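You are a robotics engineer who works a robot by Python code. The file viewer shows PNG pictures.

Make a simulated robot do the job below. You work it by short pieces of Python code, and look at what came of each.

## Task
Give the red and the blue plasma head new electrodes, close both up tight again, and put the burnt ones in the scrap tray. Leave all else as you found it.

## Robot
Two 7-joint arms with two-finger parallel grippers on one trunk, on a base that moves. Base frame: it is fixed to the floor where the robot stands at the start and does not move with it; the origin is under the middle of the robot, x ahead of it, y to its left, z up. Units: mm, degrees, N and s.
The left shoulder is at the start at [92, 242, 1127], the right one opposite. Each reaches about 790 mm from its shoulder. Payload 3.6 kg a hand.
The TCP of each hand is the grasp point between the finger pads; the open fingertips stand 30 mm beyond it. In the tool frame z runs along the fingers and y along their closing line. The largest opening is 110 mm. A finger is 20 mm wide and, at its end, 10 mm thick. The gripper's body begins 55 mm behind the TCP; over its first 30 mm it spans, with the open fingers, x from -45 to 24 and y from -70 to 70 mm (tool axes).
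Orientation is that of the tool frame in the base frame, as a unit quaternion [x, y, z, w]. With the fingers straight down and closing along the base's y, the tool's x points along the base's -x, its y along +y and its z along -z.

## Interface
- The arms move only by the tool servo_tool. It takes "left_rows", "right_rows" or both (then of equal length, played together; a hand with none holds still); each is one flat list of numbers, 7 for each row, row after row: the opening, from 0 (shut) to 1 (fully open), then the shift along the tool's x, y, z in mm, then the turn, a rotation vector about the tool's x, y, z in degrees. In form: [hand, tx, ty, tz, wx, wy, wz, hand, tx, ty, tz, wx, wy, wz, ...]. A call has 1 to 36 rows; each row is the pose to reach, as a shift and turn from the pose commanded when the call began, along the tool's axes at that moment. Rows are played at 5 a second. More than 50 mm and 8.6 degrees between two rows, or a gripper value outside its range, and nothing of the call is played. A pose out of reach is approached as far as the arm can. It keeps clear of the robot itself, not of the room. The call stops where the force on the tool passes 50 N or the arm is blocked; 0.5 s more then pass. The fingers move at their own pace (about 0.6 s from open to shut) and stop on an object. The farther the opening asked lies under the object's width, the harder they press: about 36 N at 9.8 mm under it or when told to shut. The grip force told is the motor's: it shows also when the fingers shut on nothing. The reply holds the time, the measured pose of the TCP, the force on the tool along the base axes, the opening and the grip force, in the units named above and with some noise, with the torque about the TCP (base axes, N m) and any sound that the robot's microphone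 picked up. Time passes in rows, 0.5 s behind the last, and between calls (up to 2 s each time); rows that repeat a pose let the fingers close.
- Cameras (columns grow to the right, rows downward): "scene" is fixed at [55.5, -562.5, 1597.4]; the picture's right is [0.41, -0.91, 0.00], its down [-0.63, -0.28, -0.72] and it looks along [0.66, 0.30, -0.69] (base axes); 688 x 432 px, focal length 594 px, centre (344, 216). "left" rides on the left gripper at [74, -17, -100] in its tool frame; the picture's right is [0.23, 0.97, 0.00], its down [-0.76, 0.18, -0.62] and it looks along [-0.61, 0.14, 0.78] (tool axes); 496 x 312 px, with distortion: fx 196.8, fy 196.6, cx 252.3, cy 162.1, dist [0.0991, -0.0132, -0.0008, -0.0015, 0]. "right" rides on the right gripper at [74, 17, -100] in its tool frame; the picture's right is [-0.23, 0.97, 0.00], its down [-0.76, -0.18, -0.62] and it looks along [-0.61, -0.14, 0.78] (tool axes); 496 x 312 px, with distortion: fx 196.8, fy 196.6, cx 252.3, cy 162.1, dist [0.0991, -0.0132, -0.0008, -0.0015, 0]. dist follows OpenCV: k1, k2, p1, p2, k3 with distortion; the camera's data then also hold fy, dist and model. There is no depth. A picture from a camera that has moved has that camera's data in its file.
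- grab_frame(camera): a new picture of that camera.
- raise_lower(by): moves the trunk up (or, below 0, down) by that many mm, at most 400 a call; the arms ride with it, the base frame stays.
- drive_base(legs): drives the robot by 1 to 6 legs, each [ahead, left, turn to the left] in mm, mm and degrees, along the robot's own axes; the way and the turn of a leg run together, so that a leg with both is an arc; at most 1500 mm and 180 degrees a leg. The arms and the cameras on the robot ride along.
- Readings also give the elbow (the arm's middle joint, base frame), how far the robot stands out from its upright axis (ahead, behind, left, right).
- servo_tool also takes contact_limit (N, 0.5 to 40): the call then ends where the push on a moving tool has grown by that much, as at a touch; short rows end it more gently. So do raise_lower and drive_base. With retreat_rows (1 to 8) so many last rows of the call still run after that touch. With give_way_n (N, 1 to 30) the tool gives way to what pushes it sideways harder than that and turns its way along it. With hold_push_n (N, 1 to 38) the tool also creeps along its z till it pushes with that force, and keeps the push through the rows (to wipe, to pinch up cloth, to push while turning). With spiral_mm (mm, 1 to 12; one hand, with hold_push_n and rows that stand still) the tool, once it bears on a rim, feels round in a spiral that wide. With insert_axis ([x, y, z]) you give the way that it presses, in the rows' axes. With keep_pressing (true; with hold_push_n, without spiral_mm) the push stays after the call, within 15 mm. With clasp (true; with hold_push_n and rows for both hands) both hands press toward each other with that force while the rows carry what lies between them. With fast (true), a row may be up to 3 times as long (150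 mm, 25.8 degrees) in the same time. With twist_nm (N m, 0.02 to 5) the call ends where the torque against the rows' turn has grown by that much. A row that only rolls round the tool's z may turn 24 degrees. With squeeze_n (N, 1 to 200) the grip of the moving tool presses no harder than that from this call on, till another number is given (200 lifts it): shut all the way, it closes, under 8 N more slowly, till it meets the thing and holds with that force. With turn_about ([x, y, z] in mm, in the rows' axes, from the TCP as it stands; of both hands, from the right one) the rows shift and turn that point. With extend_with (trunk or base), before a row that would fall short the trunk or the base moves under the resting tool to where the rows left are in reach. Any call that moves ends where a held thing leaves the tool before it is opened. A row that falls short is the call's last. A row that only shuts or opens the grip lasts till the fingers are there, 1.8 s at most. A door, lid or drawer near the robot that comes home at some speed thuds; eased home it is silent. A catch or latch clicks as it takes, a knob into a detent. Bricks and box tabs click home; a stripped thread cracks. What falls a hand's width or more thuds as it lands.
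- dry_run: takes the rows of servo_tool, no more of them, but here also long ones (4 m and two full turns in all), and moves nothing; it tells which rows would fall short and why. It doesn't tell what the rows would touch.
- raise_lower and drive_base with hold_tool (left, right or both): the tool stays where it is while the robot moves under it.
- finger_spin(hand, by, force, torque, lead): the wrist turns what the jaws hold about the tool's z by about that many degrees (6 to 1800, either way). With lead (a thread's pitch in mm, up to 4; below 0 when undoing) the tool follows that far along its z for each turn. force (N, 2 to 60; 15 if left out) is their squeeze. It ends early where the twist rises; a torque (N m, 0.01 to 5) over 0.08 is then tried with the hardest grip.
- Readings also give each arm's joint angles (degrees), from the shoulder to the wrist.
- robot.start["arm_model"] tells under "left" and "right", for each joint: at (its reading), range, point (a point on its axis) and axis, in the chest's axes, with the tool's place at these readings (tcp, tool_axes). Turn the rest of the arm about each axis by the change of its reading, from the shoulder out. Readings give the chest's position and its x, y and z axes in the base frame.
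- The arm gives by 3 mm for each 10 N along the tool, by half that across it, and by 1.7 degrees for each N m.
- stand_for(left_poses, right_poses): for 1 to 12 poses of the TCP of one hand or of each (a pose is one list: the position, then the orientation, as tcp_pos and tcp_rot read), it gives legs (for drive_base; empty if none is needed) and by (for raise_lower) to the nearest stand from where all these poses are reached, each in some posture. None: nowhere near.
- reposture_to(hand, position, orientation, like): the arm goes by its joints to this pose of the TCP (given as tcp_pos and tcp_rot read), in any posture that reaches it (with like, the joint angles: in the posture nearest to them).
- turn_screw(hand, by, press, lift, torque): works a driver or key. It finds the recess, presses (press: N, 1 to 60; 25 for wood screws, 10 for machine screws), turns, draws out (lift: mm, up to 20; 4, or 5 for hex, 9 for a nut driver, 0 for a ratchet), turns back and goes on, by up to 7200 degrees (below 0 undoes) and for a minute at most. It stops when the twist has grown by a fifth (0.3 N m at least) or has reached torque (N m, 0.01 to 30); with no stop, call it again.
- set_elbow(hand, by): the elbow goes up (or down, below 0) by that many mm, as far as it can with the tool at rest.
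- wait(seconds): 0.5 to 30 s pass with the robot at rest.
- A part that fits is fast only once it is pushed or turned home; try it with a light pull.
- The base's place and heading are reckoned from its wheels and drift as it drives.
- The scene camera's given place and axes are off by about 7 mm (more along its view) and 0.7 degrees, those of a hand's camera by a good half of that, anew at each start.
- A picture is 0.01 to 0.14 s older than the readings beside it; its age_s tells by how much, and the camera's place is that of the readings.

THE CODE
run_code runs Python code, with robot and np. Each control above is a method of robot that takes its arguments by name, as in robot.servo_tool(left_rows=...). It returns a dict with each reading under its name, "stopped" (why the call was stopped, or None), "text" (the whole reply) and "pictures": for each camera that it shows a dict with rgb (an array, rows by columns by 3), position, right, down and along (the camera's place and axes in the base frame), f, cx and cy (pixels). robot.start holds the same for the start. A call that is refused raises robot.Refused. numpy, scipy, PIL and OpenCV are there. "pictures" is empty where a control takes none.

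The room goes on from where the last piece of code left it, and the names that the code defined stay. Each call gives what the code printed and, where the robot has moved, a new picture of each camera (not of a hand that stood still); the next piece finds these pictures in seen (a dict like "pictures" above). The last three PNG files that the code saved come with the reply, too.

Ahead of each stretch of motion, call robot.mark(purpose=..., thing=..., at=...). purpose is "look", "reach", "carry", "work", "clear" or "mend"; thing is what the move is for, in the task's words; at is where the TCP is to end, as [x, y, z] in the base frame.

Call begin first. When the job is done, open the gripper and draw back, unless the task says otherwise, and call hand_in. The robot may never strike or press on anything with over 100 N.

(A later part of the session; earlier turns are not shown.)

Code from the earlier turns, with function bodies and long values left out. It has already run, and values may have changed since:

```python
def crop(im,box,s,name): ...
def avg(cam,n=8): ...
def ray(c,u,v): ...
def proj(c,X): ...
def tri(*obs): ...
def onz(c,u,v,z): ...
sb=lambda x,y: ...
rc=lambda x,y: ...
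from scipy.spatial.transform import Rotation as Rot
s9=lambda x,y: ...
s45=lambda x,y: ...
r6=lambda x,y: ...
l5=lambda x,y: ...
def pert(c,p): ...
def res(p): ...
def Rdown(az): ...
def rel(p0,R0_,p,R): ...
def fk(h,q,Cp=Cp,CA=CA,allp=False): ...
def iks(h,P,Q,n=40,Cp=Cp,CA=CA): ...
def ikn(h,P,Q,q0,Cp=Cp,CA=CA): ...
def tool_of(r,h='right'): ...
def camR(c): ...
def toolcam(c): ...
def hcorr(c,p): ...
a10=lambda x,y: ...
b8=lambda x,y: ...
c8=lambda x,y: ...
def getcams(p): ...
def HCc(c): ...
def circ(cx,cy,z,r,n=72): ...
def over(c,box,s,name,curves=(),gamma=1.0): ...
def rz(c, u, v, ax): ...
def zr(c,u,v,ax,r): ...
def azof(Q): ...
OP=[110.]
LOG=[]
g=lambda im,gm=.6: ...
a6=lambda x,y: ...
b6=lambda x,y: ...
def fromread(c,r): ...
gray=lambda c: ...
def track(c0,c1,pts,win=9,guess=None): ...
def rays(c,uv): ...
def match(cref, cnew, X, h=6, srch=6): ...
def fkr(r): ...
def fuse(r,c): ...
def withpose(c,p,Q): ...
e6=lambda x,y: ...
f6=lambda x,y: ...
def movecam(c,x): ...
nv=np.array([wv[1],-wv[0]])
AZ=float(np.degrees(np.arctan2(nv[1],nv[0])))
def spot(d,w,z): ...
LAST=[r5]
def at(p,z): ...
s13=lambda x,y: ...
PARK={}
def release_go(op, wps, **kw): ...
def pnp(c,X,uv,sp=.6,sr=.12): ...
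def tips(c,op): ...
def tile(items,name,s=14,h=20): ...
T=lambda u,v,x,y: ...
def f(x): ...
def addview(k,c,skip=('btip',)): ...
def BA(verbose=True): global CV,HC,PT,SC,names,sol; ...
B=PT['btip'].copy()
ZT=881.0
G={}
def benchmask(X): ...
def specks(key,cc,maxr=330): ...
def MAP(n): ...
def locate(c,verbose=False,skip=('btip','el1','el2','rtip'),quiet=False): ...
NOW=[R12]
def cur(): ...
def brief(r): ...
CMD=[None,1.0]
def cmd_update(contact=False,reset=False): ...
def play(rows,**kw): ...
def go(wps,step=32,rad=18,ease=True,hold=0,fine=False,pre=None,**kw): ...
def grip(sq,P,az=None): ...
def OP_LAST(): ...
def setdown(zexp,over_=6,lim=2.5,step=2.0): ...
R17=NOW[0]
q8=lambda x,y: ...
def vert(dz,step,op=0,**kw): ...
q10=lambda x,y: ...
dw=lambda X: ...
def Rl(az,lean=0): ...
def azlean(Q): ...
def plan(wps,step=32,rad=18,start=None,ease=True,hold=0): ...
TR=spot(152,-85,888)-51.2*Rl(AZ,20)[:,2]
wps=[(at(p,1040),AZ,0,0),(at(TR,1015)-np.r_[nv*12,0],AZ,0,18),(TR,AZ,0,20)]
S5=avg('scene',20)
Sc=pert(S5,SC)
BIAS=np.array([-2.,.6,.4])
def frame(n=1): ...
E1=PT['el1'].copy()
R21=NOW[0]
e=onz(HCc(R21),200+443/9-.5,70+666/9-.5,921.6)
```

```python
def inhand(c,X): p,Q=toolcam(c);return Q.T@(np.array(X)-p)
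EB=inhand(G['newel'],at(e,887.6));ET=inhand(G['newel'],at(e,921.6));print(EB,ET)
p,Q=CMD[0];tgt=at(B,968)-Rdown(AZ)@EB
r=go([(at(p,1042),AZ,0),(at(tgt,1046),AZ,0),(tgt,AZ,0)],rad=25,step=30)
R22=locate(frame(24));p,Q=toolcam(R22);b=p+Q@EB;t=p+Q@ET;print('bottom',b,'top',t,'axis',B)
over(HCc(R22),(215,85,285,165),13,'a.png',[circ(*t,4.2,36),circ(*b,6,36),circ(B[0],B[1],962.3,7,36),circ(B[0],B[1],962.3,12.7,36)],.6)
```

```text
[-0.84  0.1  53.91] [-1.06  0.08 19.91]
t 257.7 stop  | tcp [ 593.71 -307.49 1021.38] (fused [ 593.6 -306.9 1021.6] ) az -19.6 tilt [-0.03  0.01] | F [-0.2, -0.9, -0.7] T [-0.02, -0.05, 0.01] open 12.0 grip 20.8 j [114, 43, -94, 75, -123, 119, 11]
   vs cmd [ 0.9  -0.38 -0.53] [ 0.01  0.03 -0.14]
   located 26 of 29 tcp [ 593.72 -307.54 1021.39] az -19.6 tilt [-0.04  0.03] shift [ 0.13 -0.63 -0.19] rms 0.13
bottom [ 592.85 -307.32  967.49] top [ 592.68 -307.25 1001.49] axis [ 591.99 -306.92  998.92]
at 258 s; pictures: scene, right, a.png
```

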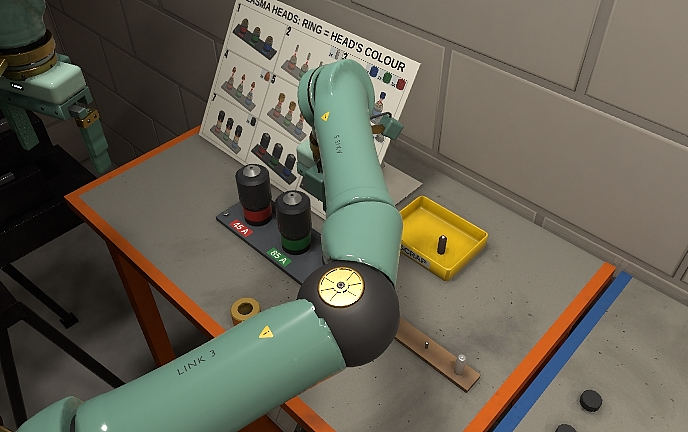

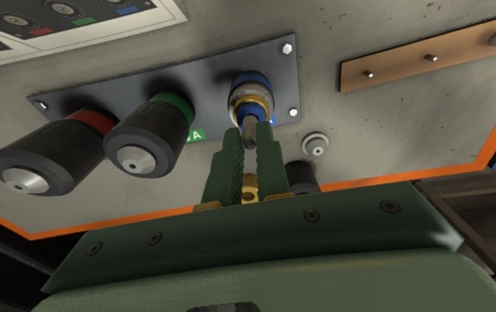

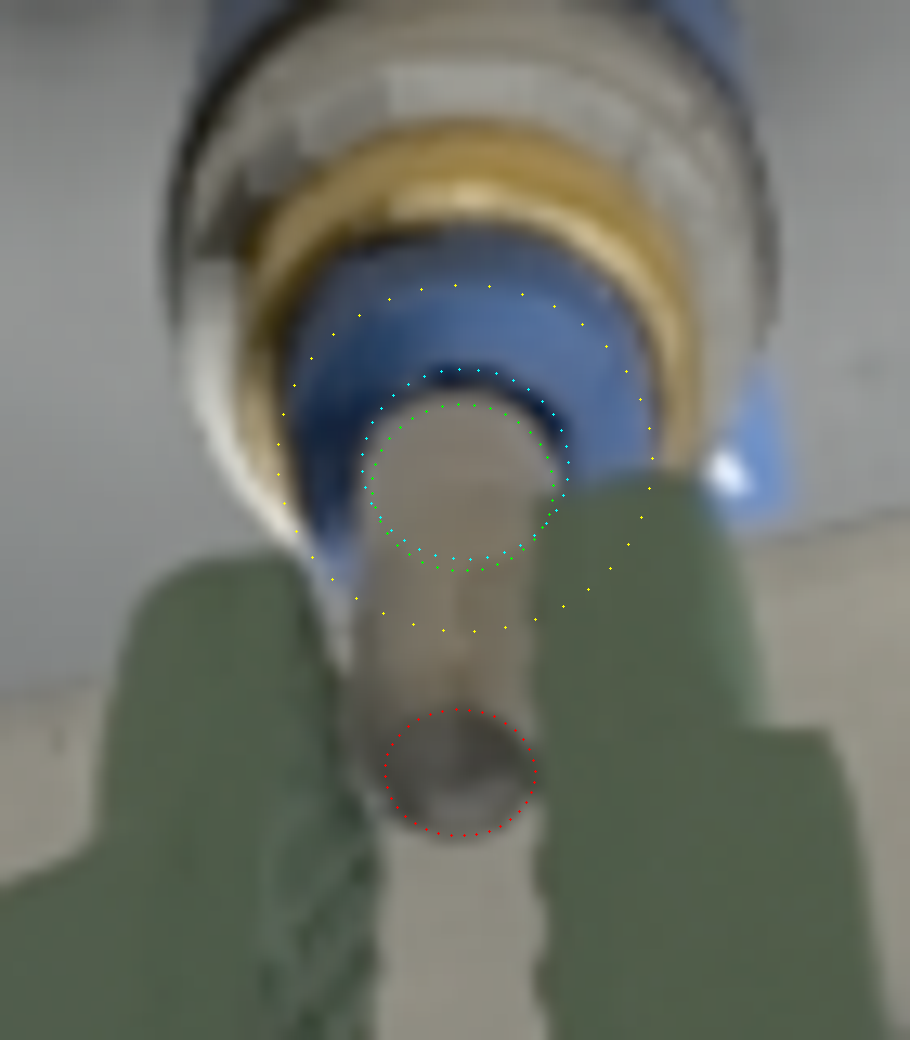

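```python
def insert(dxy,dz,step=2.,first=1.0,**kw):
    # side correction in the first rows, then straight down
    p,Q=CMD[0];rows=[];d=np.array([dxy[0],dxy[1],0.])
    n=int(np.ceil((dz-first)/step))
    for z in [first]+list(first+(dz-first)*np.arange(1,n+1)/n): rows+=[0]+list(Q.T@(d+[0,0,-z]))+[0,0,0]
    return play(rows,**kw)
robot.mark(purpose='work',thing='new electrode for the blue plasma head',at=list(at(B,996.5)))
r=insert((-1.2,.3),28,contact_limit=5)
over(HCc(NOW[0]),(215,85,285,165),11,'a.png',[circ(B[0],B[1],976.8,4.2,36),circ(B[0],B[1],962.3,12.7,36)],.6)
```

```text
t 260.9 stop  | tcp [ 591.36 -306.75  995.13] (fused [ 591.  -307.2  995.5] ) az -19.6 tilt [0.05 0.01] | F [2.1, 0.2, 2.9] T [0.03, -0.03, 0.03] open 12.0 grip 21.0 j [110, 44, -93, 77, -123, 116, 14]
at 261 s; pictures: scene, right, a.png
```

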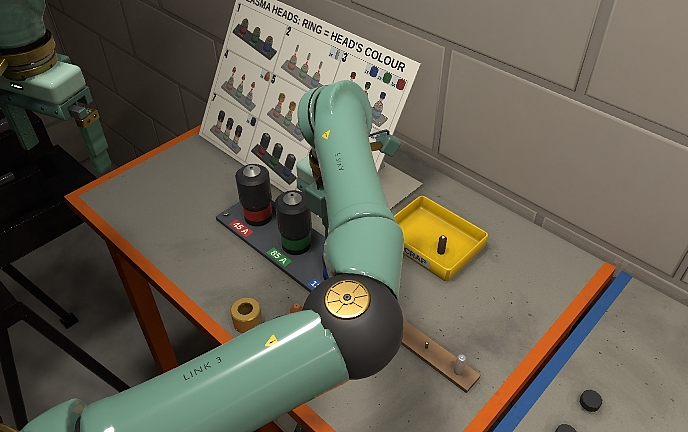

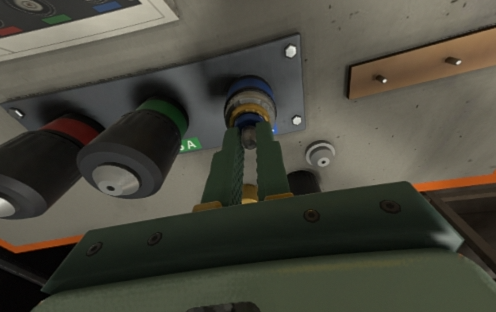

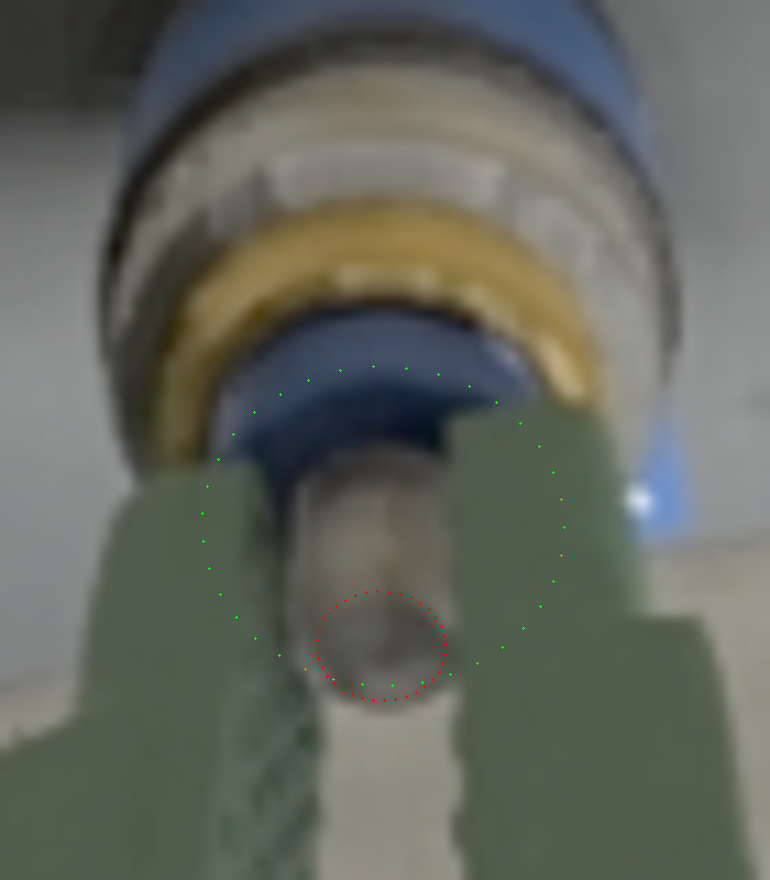

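```python
r=insert((.3,0),2.0,step=1,first=1)
```

```text
t 261.5 stop  | tcp [ 591.18 -306.63  995.16] (fused [ 591.  -306.8  995. ] ) az -19.6 tilt [ 0.24 -0.08] | F [3.1, -1.5, 8.9] T [-0.06, -0.08, -0.02] open 12.0 grip 20.7 j [110, 44, -93, 77, -123, 116, 14]
at 262 s; pictures: scene
```

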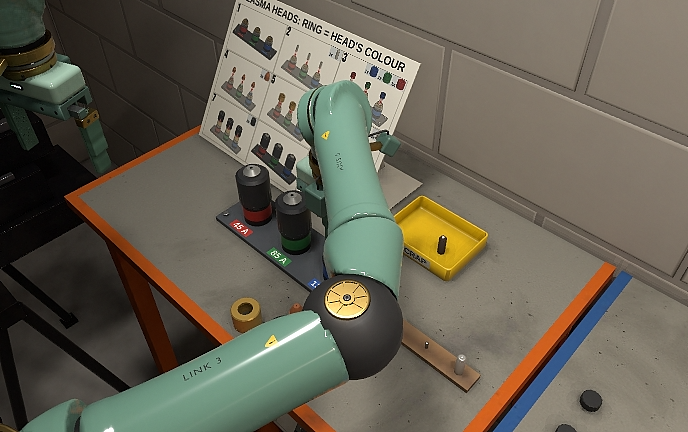

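```python
def cmd_update(contact=False,reset=False):
    p,Q=cur()
    if reset or CMD[0] is None: CMD[0]=(p,Q);CMD[1]=1.;return
    pc,Qc=CMD[0]
    if contact:
        Fz=LAST[0]['right_contact_force'][2];CMD[0]=(np.r_[pc[:2],p[2]-.3*max(Fz,0)],Qc);return
    v=CMD[1]+.05;K=v/(v+1);CMD[1]=v*(1-K)
    dr=Rot.from_matrix(Q@Qc.T).as_rotvec()
    print('   vs cmd',p-pc,np.degrees(dr))
    CMD[0]=(pc+K*(p-pc),Rot.from_rotvec(K*dr).as_matrix()@Qc)
def go(wps,step=32,rad=18,ease=True,hold=0,fine=False,pre=None,**kw):
    rows=[]
    if pre is not None:
        OP[0]=pre;up=.3*LAST[0]['right_contact_force'][2];up=up if up>1 else 0
        rows=[pre/110,0,0,-up,0,0,0]*(2 if up else 1)
    rows+=plan(wps,step,rad,cur() if fine else CMD[0],ease,hold)
    OP[0]=wps[-1][2];return play(rows,**kw)
cmd_update(contact=True);print(CMD[0][0])
p,Q=CMD[0];N_=PARK['nozzle'][0]-np.r_[nv*1.1,0]
robot.mark(purpose='reach',thing='nozzle of the blue plasma head',at=list(at(N_,913.5)))
r=go([(at(p,1030),AZ,32),(at(N_,1020),AZ,38),(at(N_,913.8),AZ,38)],pre=26,step=34,rad=20)
def showpart(c,P,cs,box=(200,80,300,185),s=9,name='a.png',gm=.65):
    over(HCc(c),box,s,name,[circ(P[0],P[1],z,r_,48) for z,r_ in cs],gm)
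NOZ=[(28.1,4.5),(9.3,12.6),(0,12.6)]
showpart(NOW[0],N_,[(ZT+z,r_) for z,r_ in NOZ])
```

```text
[ 592.1  -306.89  992.49]
t 264.1 stop  | tcp [ 499.8  -285.21  913.55] (fused [ 499.8 -285.2  912.9] ) az -19.7 tilt [ 0.05 -0.12] | F [0.5, -0.3, 0.0] T [-0.01, 0.0, -0.01] open 37.6 grip 0.2 j [99, 56, -90, 106, -126, 106, 36]
   vs cmd [-0.9  -1.86 -0.25] [-0.12 -0.05 -0.21]
at 264 s; pictures: scene, right, a.png
```

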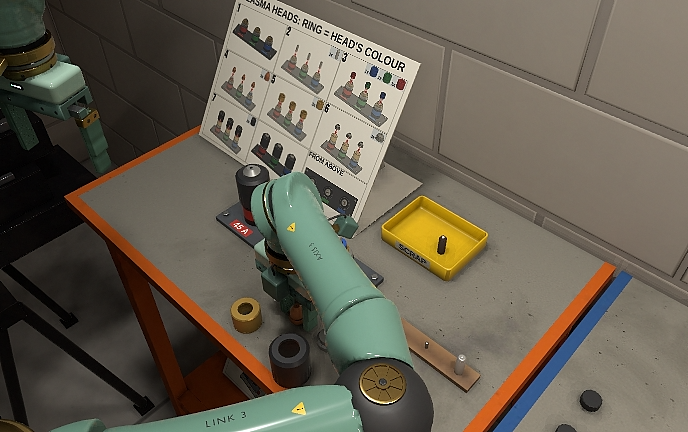

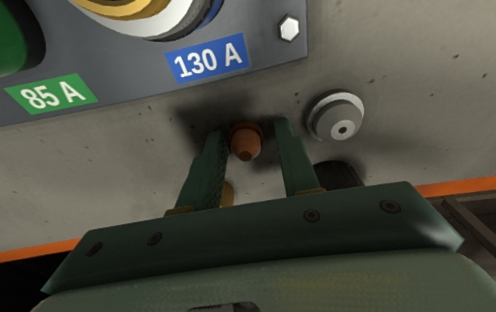

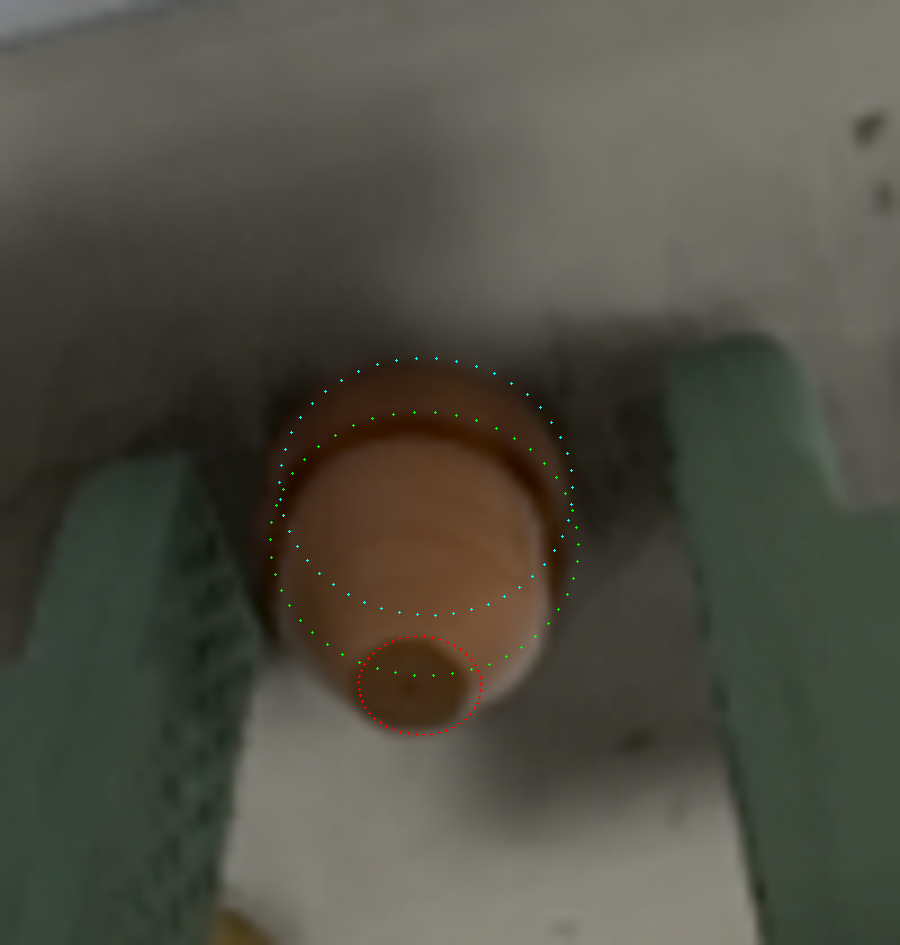

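```python
S6=avg('scene',12);Sc=pert(S6,SC);print(r['text'])
po=PARK['outer'][0]
over(Sc,(215,270,365,410),7,'a.png',[circ(po[0],po[1],z,26.5,48) for z in (ZT,ZT+50)],.8)
over(HCc(NOW[0]),(200,80,420,220),5,'b.png',[circ(po[0],po[1],z,26.5,48) for z in (ZT,ZT+50)],.6)
over(HCc(R17),(200,80,420,220),5,'c.png',[circ(po[0],po[1],z,26.5,48) for z in (ZT,ZT+50)],.6)
```

```text
t: 264.1
left_tcp_pos: [454.4, 11.9, 1151.1]
left_tcp_rot: [0.0, 1.0, -0.001, 0.0]
left_contact_force: [0.1, -0.3, 0.2]
left_torque: [-0.03, -0.03, -0.01]
left_opening: 110.0
left_grasp_force: 0.0
left_joint angles: [135.7, 12.4, -94.0, 86.0, -96.8, 117.8, -145.5]
left_elbow: [351.6, 279.4, 1297.8]
right_tcp_pos: [500.8, -286.3, 912.4]
right_tcp_rot: [0.985, -0.171, 0.001, 0.001]
right_contact_force: [0.5, -0.3, 0.0]
right_torque: [-0.01, 0.0, -0.01]
right_opening: 37.6
right_grasp_force: 0.2
right_joint angles: [98.9, 56.1, -90.4, 105.7, -126.3, 106.5, 35.6]
right_elbow: [290.2, -485.0, 1115.3]
right joints allow a turn about the tool's z of: [160.0, -210.0]
trunk travel left (down, up): [-242.0, 521.0]
robot x, y, heading: [-2.7, 0.3, -0.0]
stands out: [590.0, 272.0, 341.0, 551.0]
chest position: [75.1, -0.9, 1128.8]
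chest axes: [[0.9789, 0.0, -0.2045], [0.0, 1.0, 0.0002], [0.2045, -0.0002, 0.9789]]
at 264 s; pictures: a.png, b.png, c.png
```

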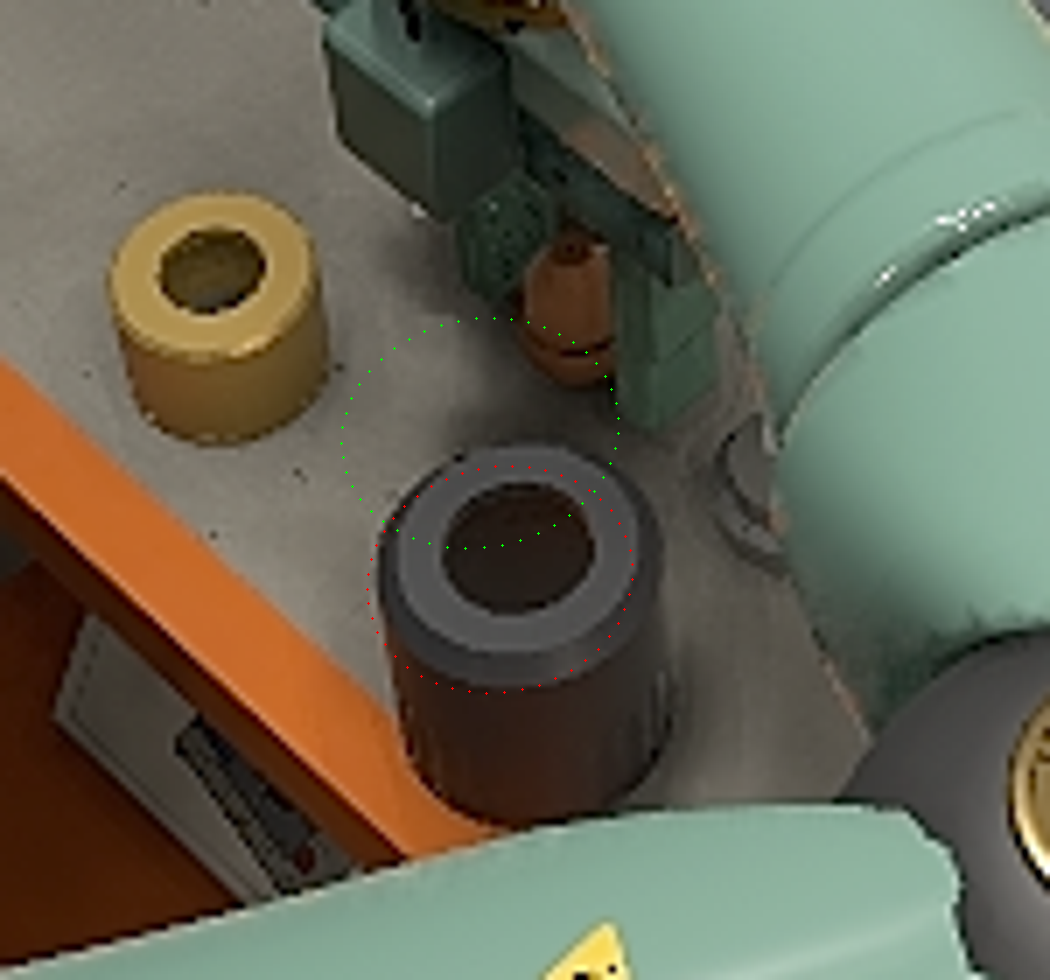

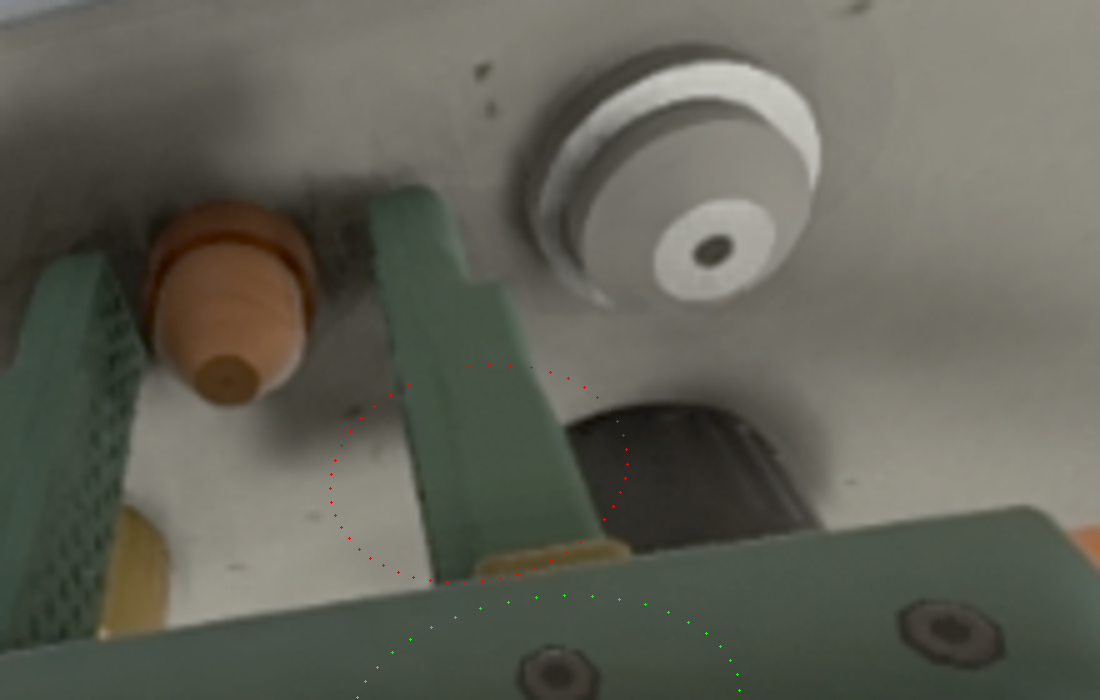

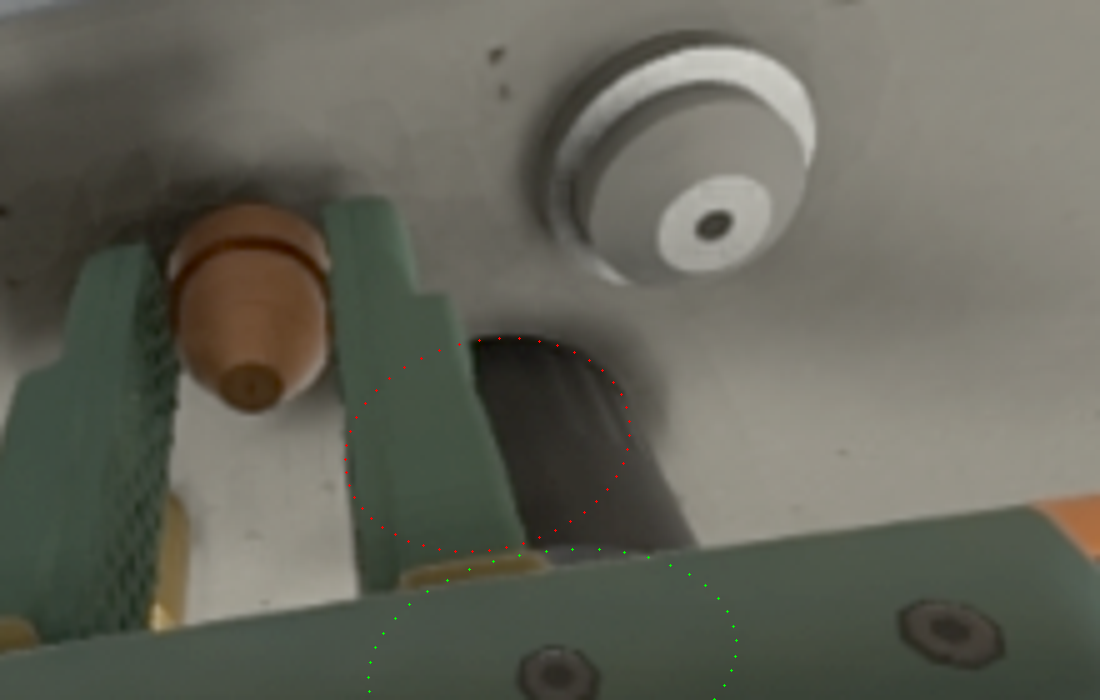

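```python
X=onz(Sc,215+518/7-.5,270+548/7-.5,935);print('cap now',X,dw(X),'was',dw(po))
for rr,p_,Q_ in LOG[-14:]: print(rr['t'],rr['chest position'],rr['left_tcp_pos'],rr['right_elbow'],p_.round(1),rr['trunk travel left (down, up)'])
st=(np.array([592.1,-306.89,992.49]),Rdown(AZ));o_=OP[0];OP[0]=26
rows=np.array(plan([(at(st[0],1030),AZ,32),(at(N_,1020),AZ,38),(at(N_,913.8),AZ,38)],34,20,st)).reshape(-1,7);OP[0]=o_
for w_ in rows: print(round(w_[0]*110),dw(st[0]+st[1]@w_[1:4]),w_[4:])
over(pert(S6,SC),(230,220,380,400),6,'a.png',[],.8)
```

```text
cap now [ 417.99 -316.29  935.  ] [-160.88  -66.92  935.  ] was [-146.34  -39.99  924.63]
236.6 [75.2, -0.9, 1128.7] [455.4, 13.1, 1151.4] [333.8, -441.6, 1169.0] [ 590.3 -305.3  996.3] [-242.0, 521.0]
238.1 [75.2, -0.9, 1128.7] [455.4, 13.1, 1151.3] [337.8, -434.5, 1167.3] [ 593.1 -306.8  994.9] [-242.0, 521.0]
240.5 [75.2, -0.8, 1128.7] [455.4, 13.1, 1151.4] [293.3, -482.0, 1124.9] [ 502.5 -282.7  922.6] [-242.0, 521.0]
242.4 [75.0, -0.9, 1128.7] [455.2, 13.1, 1151.4] [294.6, -480.5, 1124.5] [ 501.7 -283.7  913.1] [-242.0, 521.0]
245.0 [75.2, -0.9, 1128.8] [455.3, 13.1, 1151.4] [332.9, -441.5, 1159.6] [ 591.2 -306.7  985.4] [-242.0, 521.0]
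247.1 [75.2, -0.8, 1128.7] [455.3, 13.1, 1151.4] [336.6, -437.2, 1163.3] [ 592.1 -306.9  994.2] [-242.0, 521.0]
249.5 [75.2, -0.7, 1128.7] [455.4, 13.2, 1151.4] [333.4, -433.1, 1182.7] [ 592.6 -306.7 1024.4] [-242.0, 521.0]
251.8 [75.1, -0.8, 1128.8] [455.3, 13.2, 1151.5] [341.6, -433.2, 1118.6] [ 692.6 -431.7  934.9] [-242.0, 521.0]
254.4 [75.1, -0.9, 1128.8] [455.3, 13.0, 1151.4] [260.4, -502.5, 1138.1] [ 540.  -421.3  941. ] [-242.0, 521.0]
255.3 [75.1, -1.0, 1128.8] [455.2, 13.0, 1151.4] [263.3, -505.8, 1136.2] [ 541.4 -421.1  941.5] [-242.0, 521.0]
257.7 [75.2, -0.9, 1128.7] [455.3, 13.1, 1151.4] [334.1, -433.7, 1175.3] [ 593.7 -307.5 1021.4] [-242.0, 521.0]
260.9 [75.1, -0.6, 1128.8] [455.3, 13.4, 1151.5] [334.9, -440.7, 1160.8] [ 591.4 -306.8  995.1] [-242.0, 521.0]
261.5 [74.8, -0.7, 1128.9] [454.3, 12.1, 1151.0] [334.9, -440.7, 1160.8] [ 591.2 -306.6  995.2] [-242.0, 521.0]
264.1 [75.1, -0.9, 1128.8] [454.4, 11.9, 1151.1] [290.2, -485.0, 1115.3] [ 499.8 -285.2  913.5] [-242.0, 521.0]
28 [   0.09    0.07 1007.21] [0. 0. 0.]
33 [ -14.22   -1.2  1028.05] [0. 0. 0.]
35 [ -46.65   -4.07 1025.03] [0. 0. 0.]
37 [ -79.01   -6.94 1021.21] [0. 0. 0.]
38 [-93.92  -8.26 995.6 ] [0. 0. 0.]
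38 [-93.92  -8.26 962.88] [0. 0. 0.]
38 [-93.92  -8.26 936.7 ] [0. 0. 0.]
38 [-93.92  -8.26 920.34] [0. 0. 0.]
38 [-93.92  -8.26 913.8 ] [0. 0. 0.]
at 264 s; pictures: a.png
```

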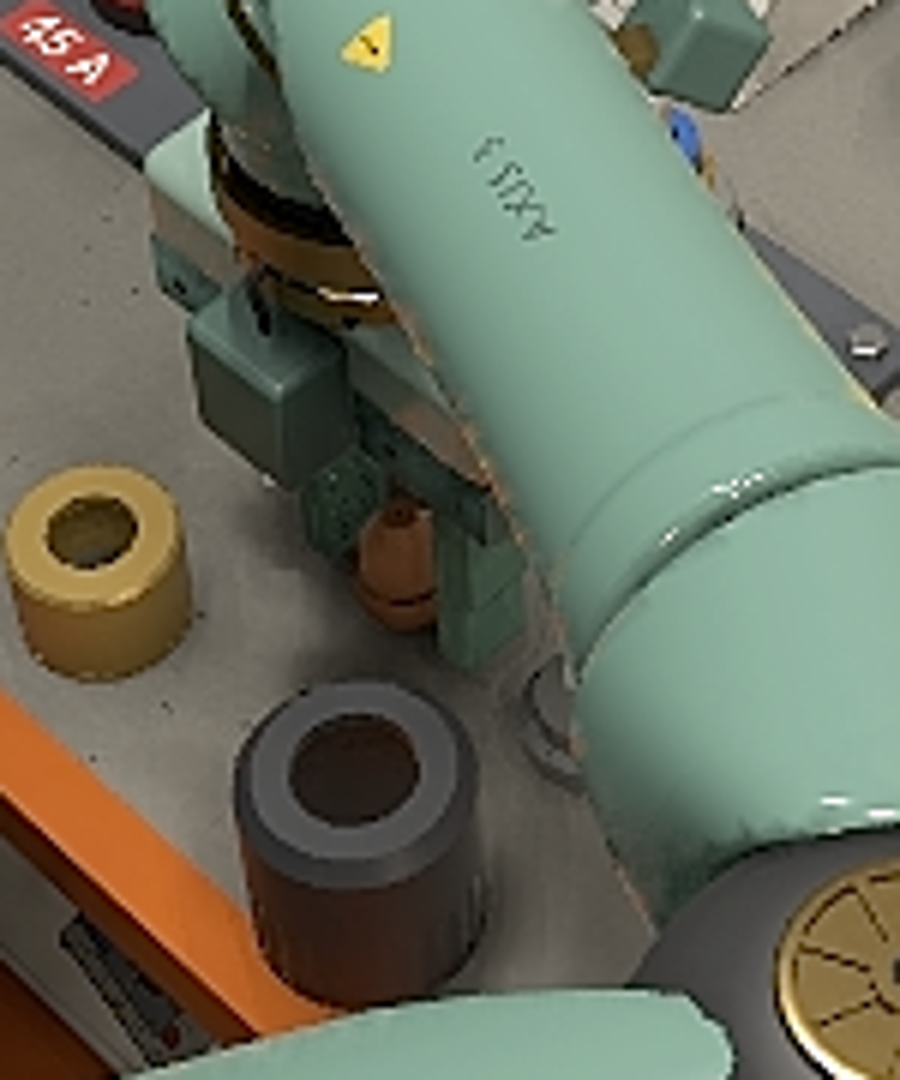

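```python
def px(c,x,y,z,box=(200,80),s=9): return onz(HCc(c),box[0]+x/s-.5,box[1]+y/s-.5,z)
n_=px(NOW[0],411,685,ZT+28.1);print(n_)
robot.mark(purpose='carry',thing='nozzle of the blue plasma head',at=list(at(B,995)))
p,Q=cur();l=rel(p,Q,at(n_,913.3),Rdown(AZ))
r=play([33/110]+l+[0]+l+[0]+l,squeeze_n=12);OP[0]=0
showpart(NOW[0],n_,[(ZT+z,r_) for z,r_ in NOZ])
```

```text
[ 501.19 -282.89  909.1 ]
t 265.5 stop  | tcp [ 501.84 -281.81  913.47] (fused [ 501.3 -281.6  912.8] ) az -19.3 tilt [-0.07 -0.07] | F [-0.65, 0.47, 1.6] T [-0.01, -0.01, -0.01] open 25.2 grip 10.5 j [99, 55, -90, 105, -126, 107, 35]
   vs cmd [-0.06 -0.41 -0.03] [-0.16  0.03  0.  ]
at 266 s; pictures: scene, right, a.png
```

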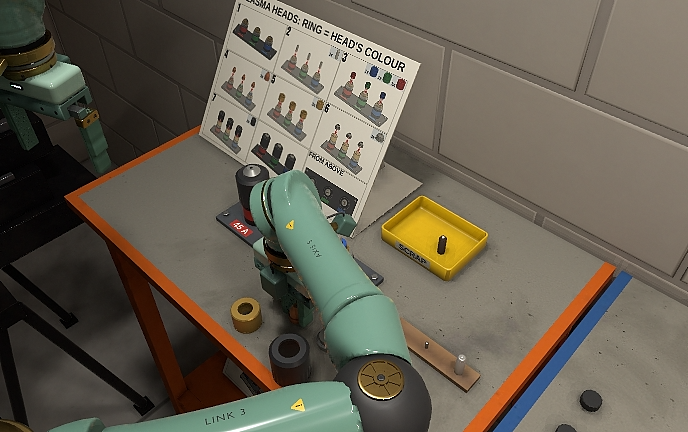

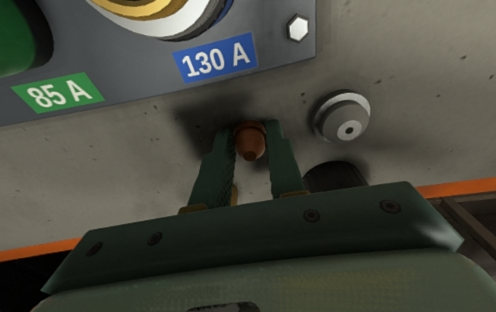

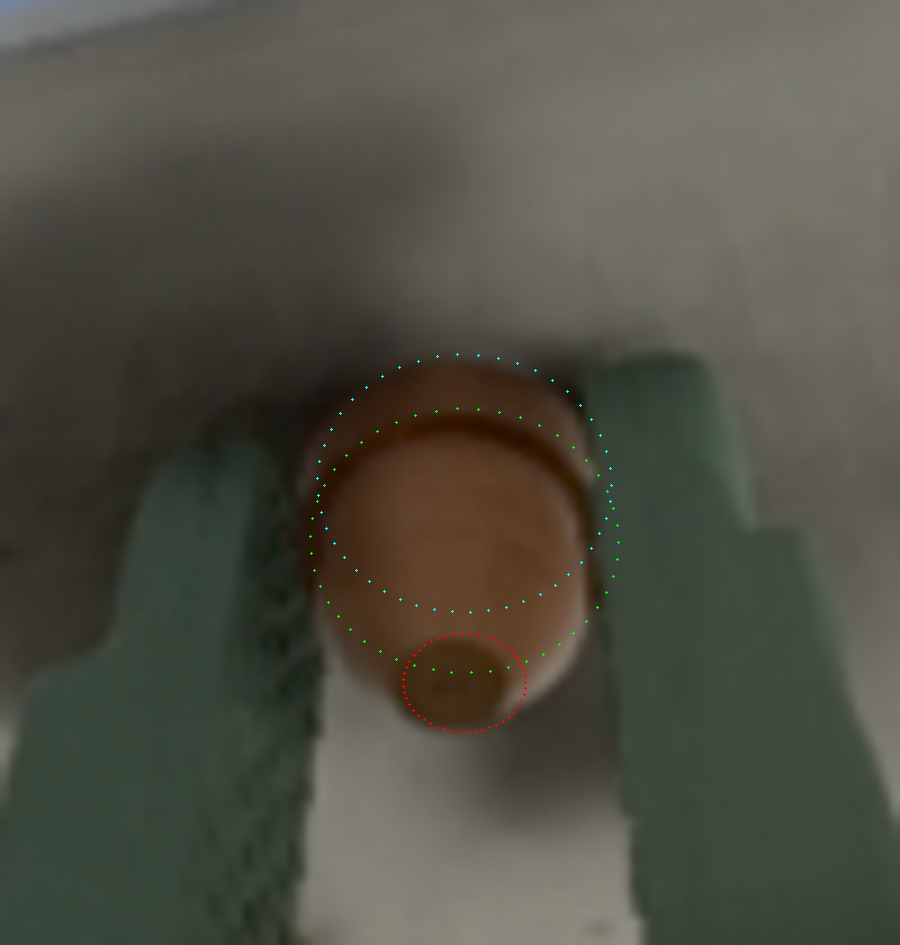

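```python
n_=px(NOW[0],453,685,ZT+28.1);NB=inhand(NOW[0],at(n_,ZT));print(NB)
p,Q=CMD[0];tgt=at(B,1000)-Rdown(AZ)@NB
r=go([(at(p,1036),AZ,0),(tgt,AZ,0)],rad=25,step=32)
def hover_show(HB,prof,extra=(),box=(205,75,295,180),s=10,ax=None):
    ax=B if ax is None else ax
    c=locate(frame(16));p,Q=toolcam(c);b=p+Q@HB;print('foot',b,'off',(b-ax)[:2])
    cs=[circ(*(p+Q@(HB-[0,0,z])),r_,48) for z,r_ in prof]+[circ(ax[0],ax[1],z,r_,48) for z,r_ in extra]
    over(HCc(c),box,s,'a.png',cs,.6);return (b-ax)[:2]
off=hover_show(NB,[NOZ[0],NOZ[2]],[(976.8,4.2),(962.3,12.7)])
```

```text
[-0.1   0.32 32.47]
t 267.7 stop  | tcp [ 592.27 -305.19 1030.48] (fused [ 592.6 -304.9 1030.7] ) az -19.3 tilt [-0.27 -0.01] | F [-0.3, 0.1, -0.6] T [-0.02, -0.01, 0.0] open 25.2 grip 10.1 j [115, 43, -94, 74, -123, 121, 10]
   vs cmd [ 0.08  1.47 -1.99] [-0.01  0.27  0.23]
   located 29 of 31 tcp [ 592.25 -305.19 1030.48] az -19.3 tilt [-0.26 -0.01] shift [-0.34 -0.31 -0.25] rms 0.14
foot [ 591.9  -305.46  998.01] off [-0.09  1.46]
at 268 s; pictures: scene, right, a.png
```

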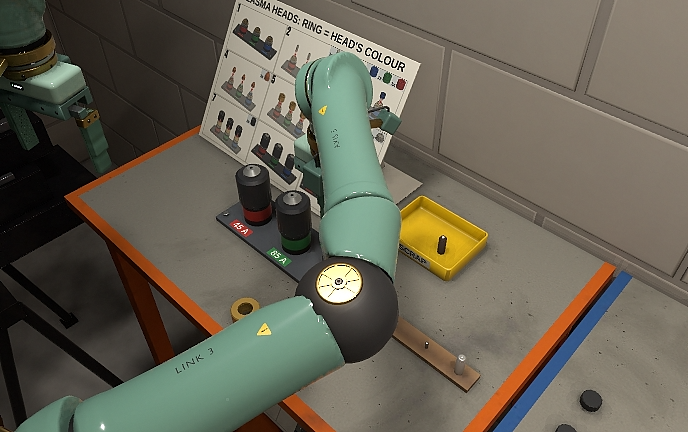

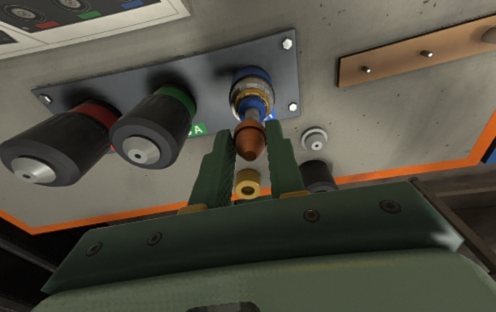

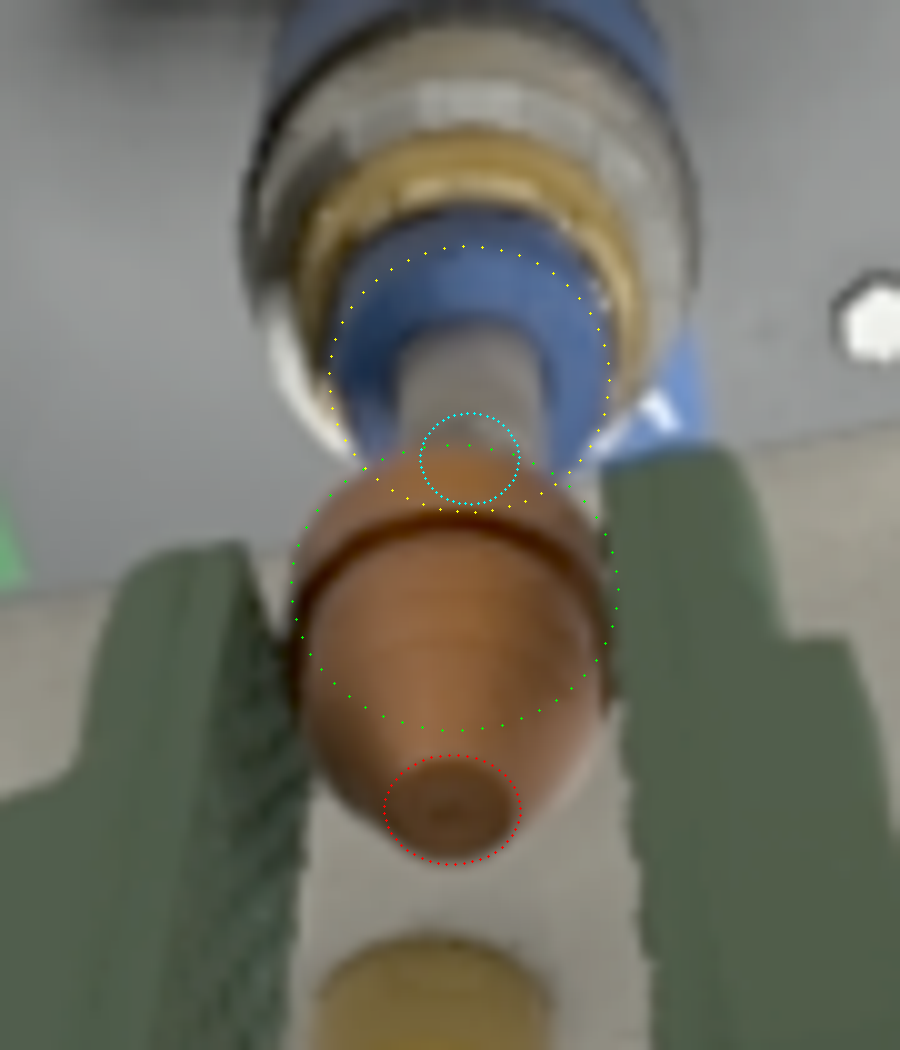

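```python
robot.mark(purpose='work',thing='nozzle of the blue plasma head',at=list(at(B,995)))
r=insert((.5,-1.3),38,step=3,first=2,contact_limit=4)
off=hover_show(NB,[NOZ[0],NOZ[2]],[(990.8,4.5)])
```

```text
t 271.1 stop stopped in row 13 (right hand): the force on the tool change | tcp [ 591.88 -307.99  995.31] (fused [ 592.  -307.6  995.1] ) az -19.3 tilt [-0.05 -0.14] | F [0.7, 0.7, -0.5] T [0.03, 0.0, -0.02] open 25.2 grip 10.1 j [110, 44, -93, 77, -124, 116, 13]
   located 25 of 26 tcp [ 591.89 -307.97  995.32] az -19.3 tilt [-0.05 -0.15] shift [-0.13 -0.41  0.26] rms 0.09
foot [ 591.66 -308.32  962.85] off [-0.33 -1.4 ]
at 271 s; pictures: scene, right, a.png
```

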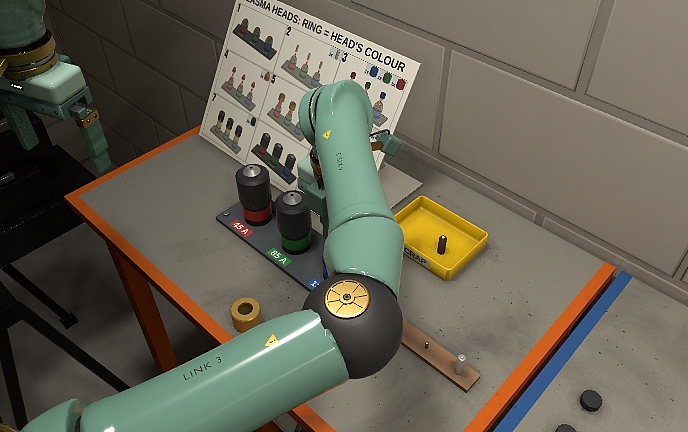

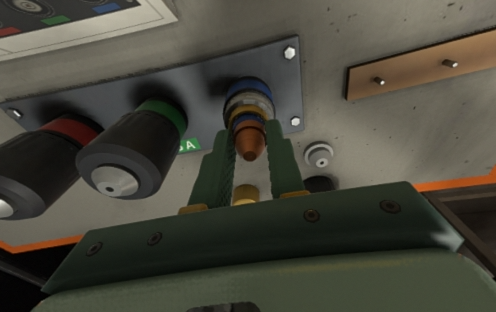

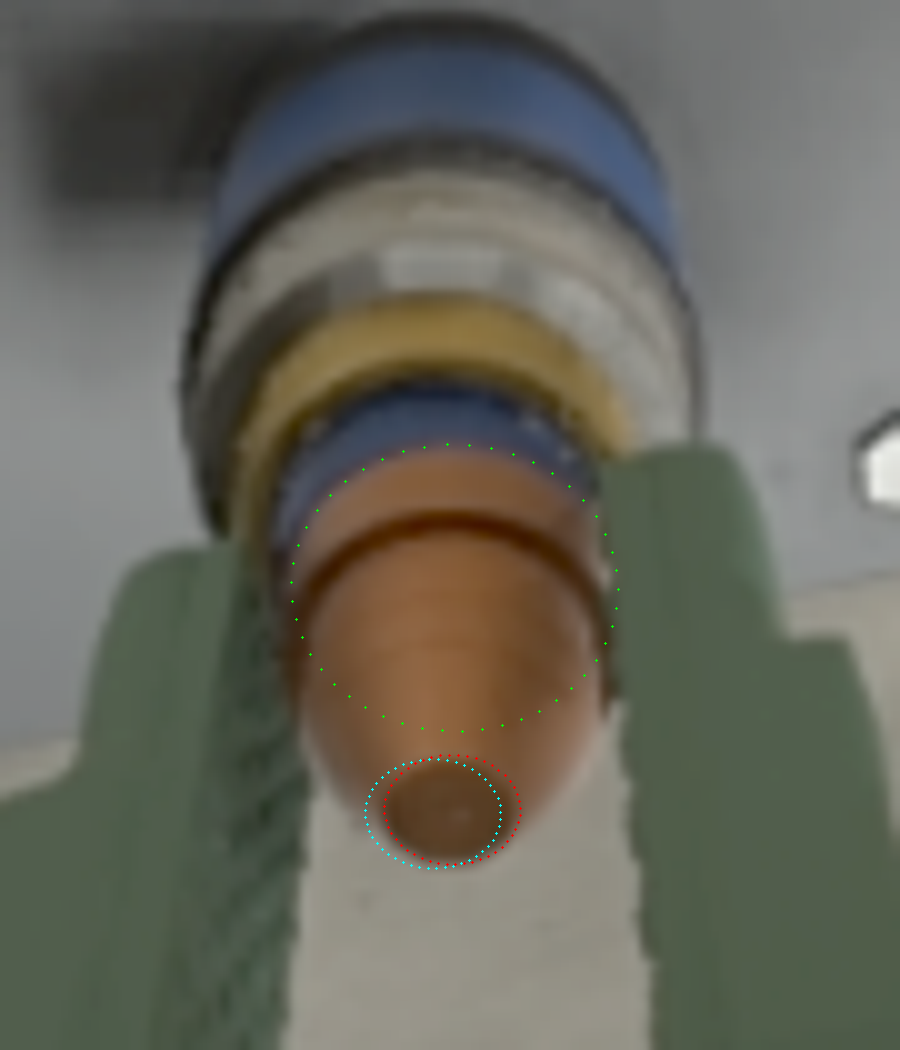

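```python
def nudge(d,op=0,**kw):
    p,Q=CMD[0];return play([op/110]+list(Q.T@np.array(d,float))+[0,0,0],**kw)
r=nudge((.3,1.3,-.2))
off=hover_show(NB,[NOZ[0],NOZ[2]],[(990.8,4.5)])
```

```text
t 271.5 stop  | tcp [ 592.28 -306.61  995.25] (fused [ 592.5 -306.   995.1] ) az -19.3 tilt [-0.06 -0.11] | F [0.1, -1.2, 2.1] T [-0.01, 0.01, 0.02] open 25.2 grip 10.5 j [110, 44, -93, 77, -124, 116, 13]
   vs cmd [-0.73 -0.25  0.14] [-0.1   0.01  0.13]
   located 27 of 28 tcp [ 592.29 -306.62  995.25] az -19.3 tilt [-0.07 -0.1 ] shift [-0.19 -0.57  0.1 ] rms 0.12
foot [ 592.05 -306.95  962.78] off [ 0.06 -0.02]
at 272 s; pictures: scene, a.png
```

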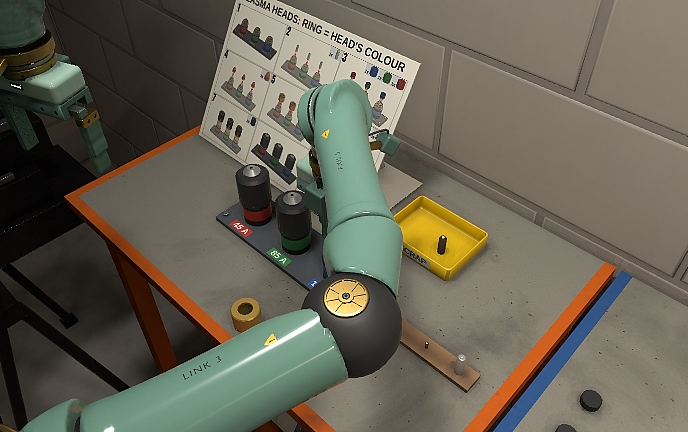

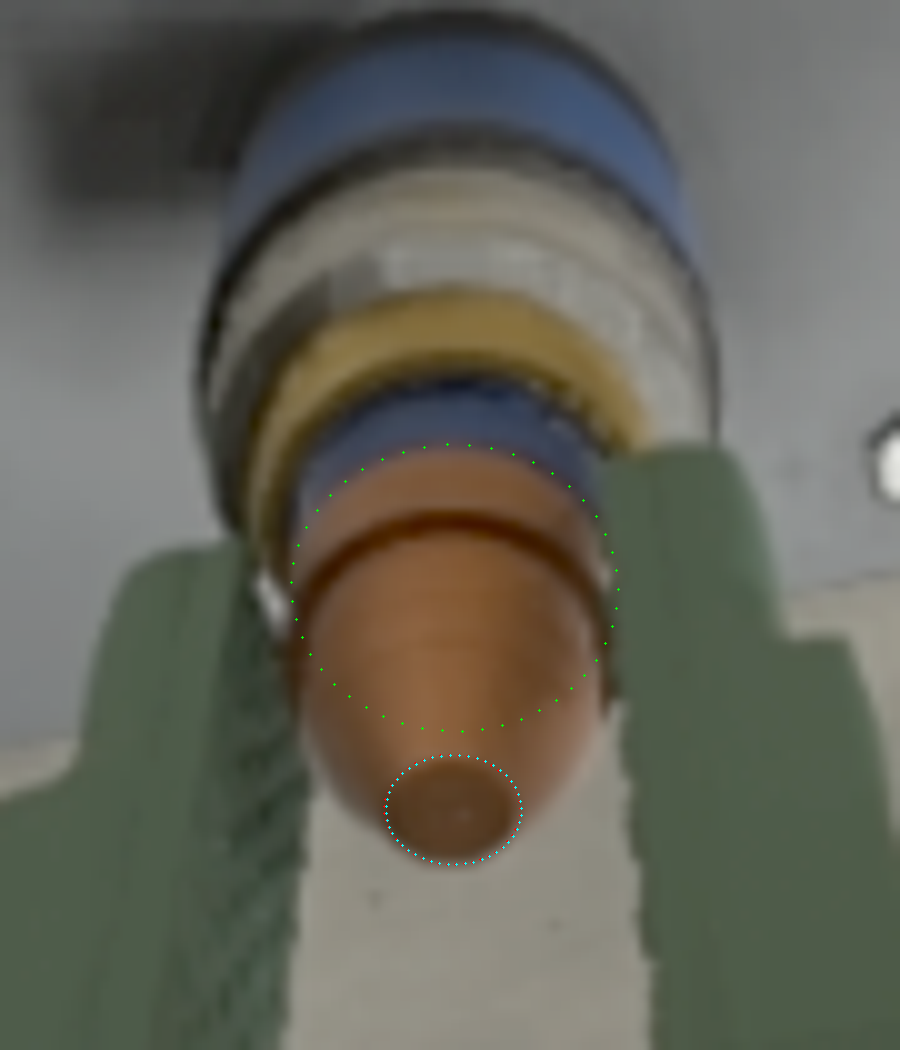

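```python
X=onz(pert(S6,SC),244.9,308.4,913);print('inner cap by scene',X,PARK['inner'][0])
I_=PARK['inner'][0];p,Q=CMD[0]
robot.mark(purpose='reach',thing='inner cap of the blue plasma head',at=list(at(I_,916)))
r=go([(at(p,1042),AZ,42),(at(I_,1020),AZ,56),(at(I_,916.5),AZ,56)],pre=38,step=34,rad=20)
INN=[(32,10.5),(32,19.5),(0,21)]
showpart(NOW[0],I_,[(ZT+z,r_) for z,r_ in INN],box=(190,80,310,200),s=8)
```

```text
inner cap by scene [ 463.43 -220.    913.  ] [ 465.37 -219.04  915.92]
t 274.5 stop  | tcp [ 464.38 -218.33  914.57] (fused [ 463.6 -218.1  914.1] ) az -19.8 tilt [-0.1   0.19] | F [-0.5, 0.7, -0.2] T [0.01, 0.0, 0.02] open 56.0 grip 0.0 j [97, 51, -88, 115, -128, 109, 49]
   vs cmd [-0.98  0.71 -1.93] [ 0.19  0.1  -0.34]
at 275 s; pictures: scene, right, a.png
```

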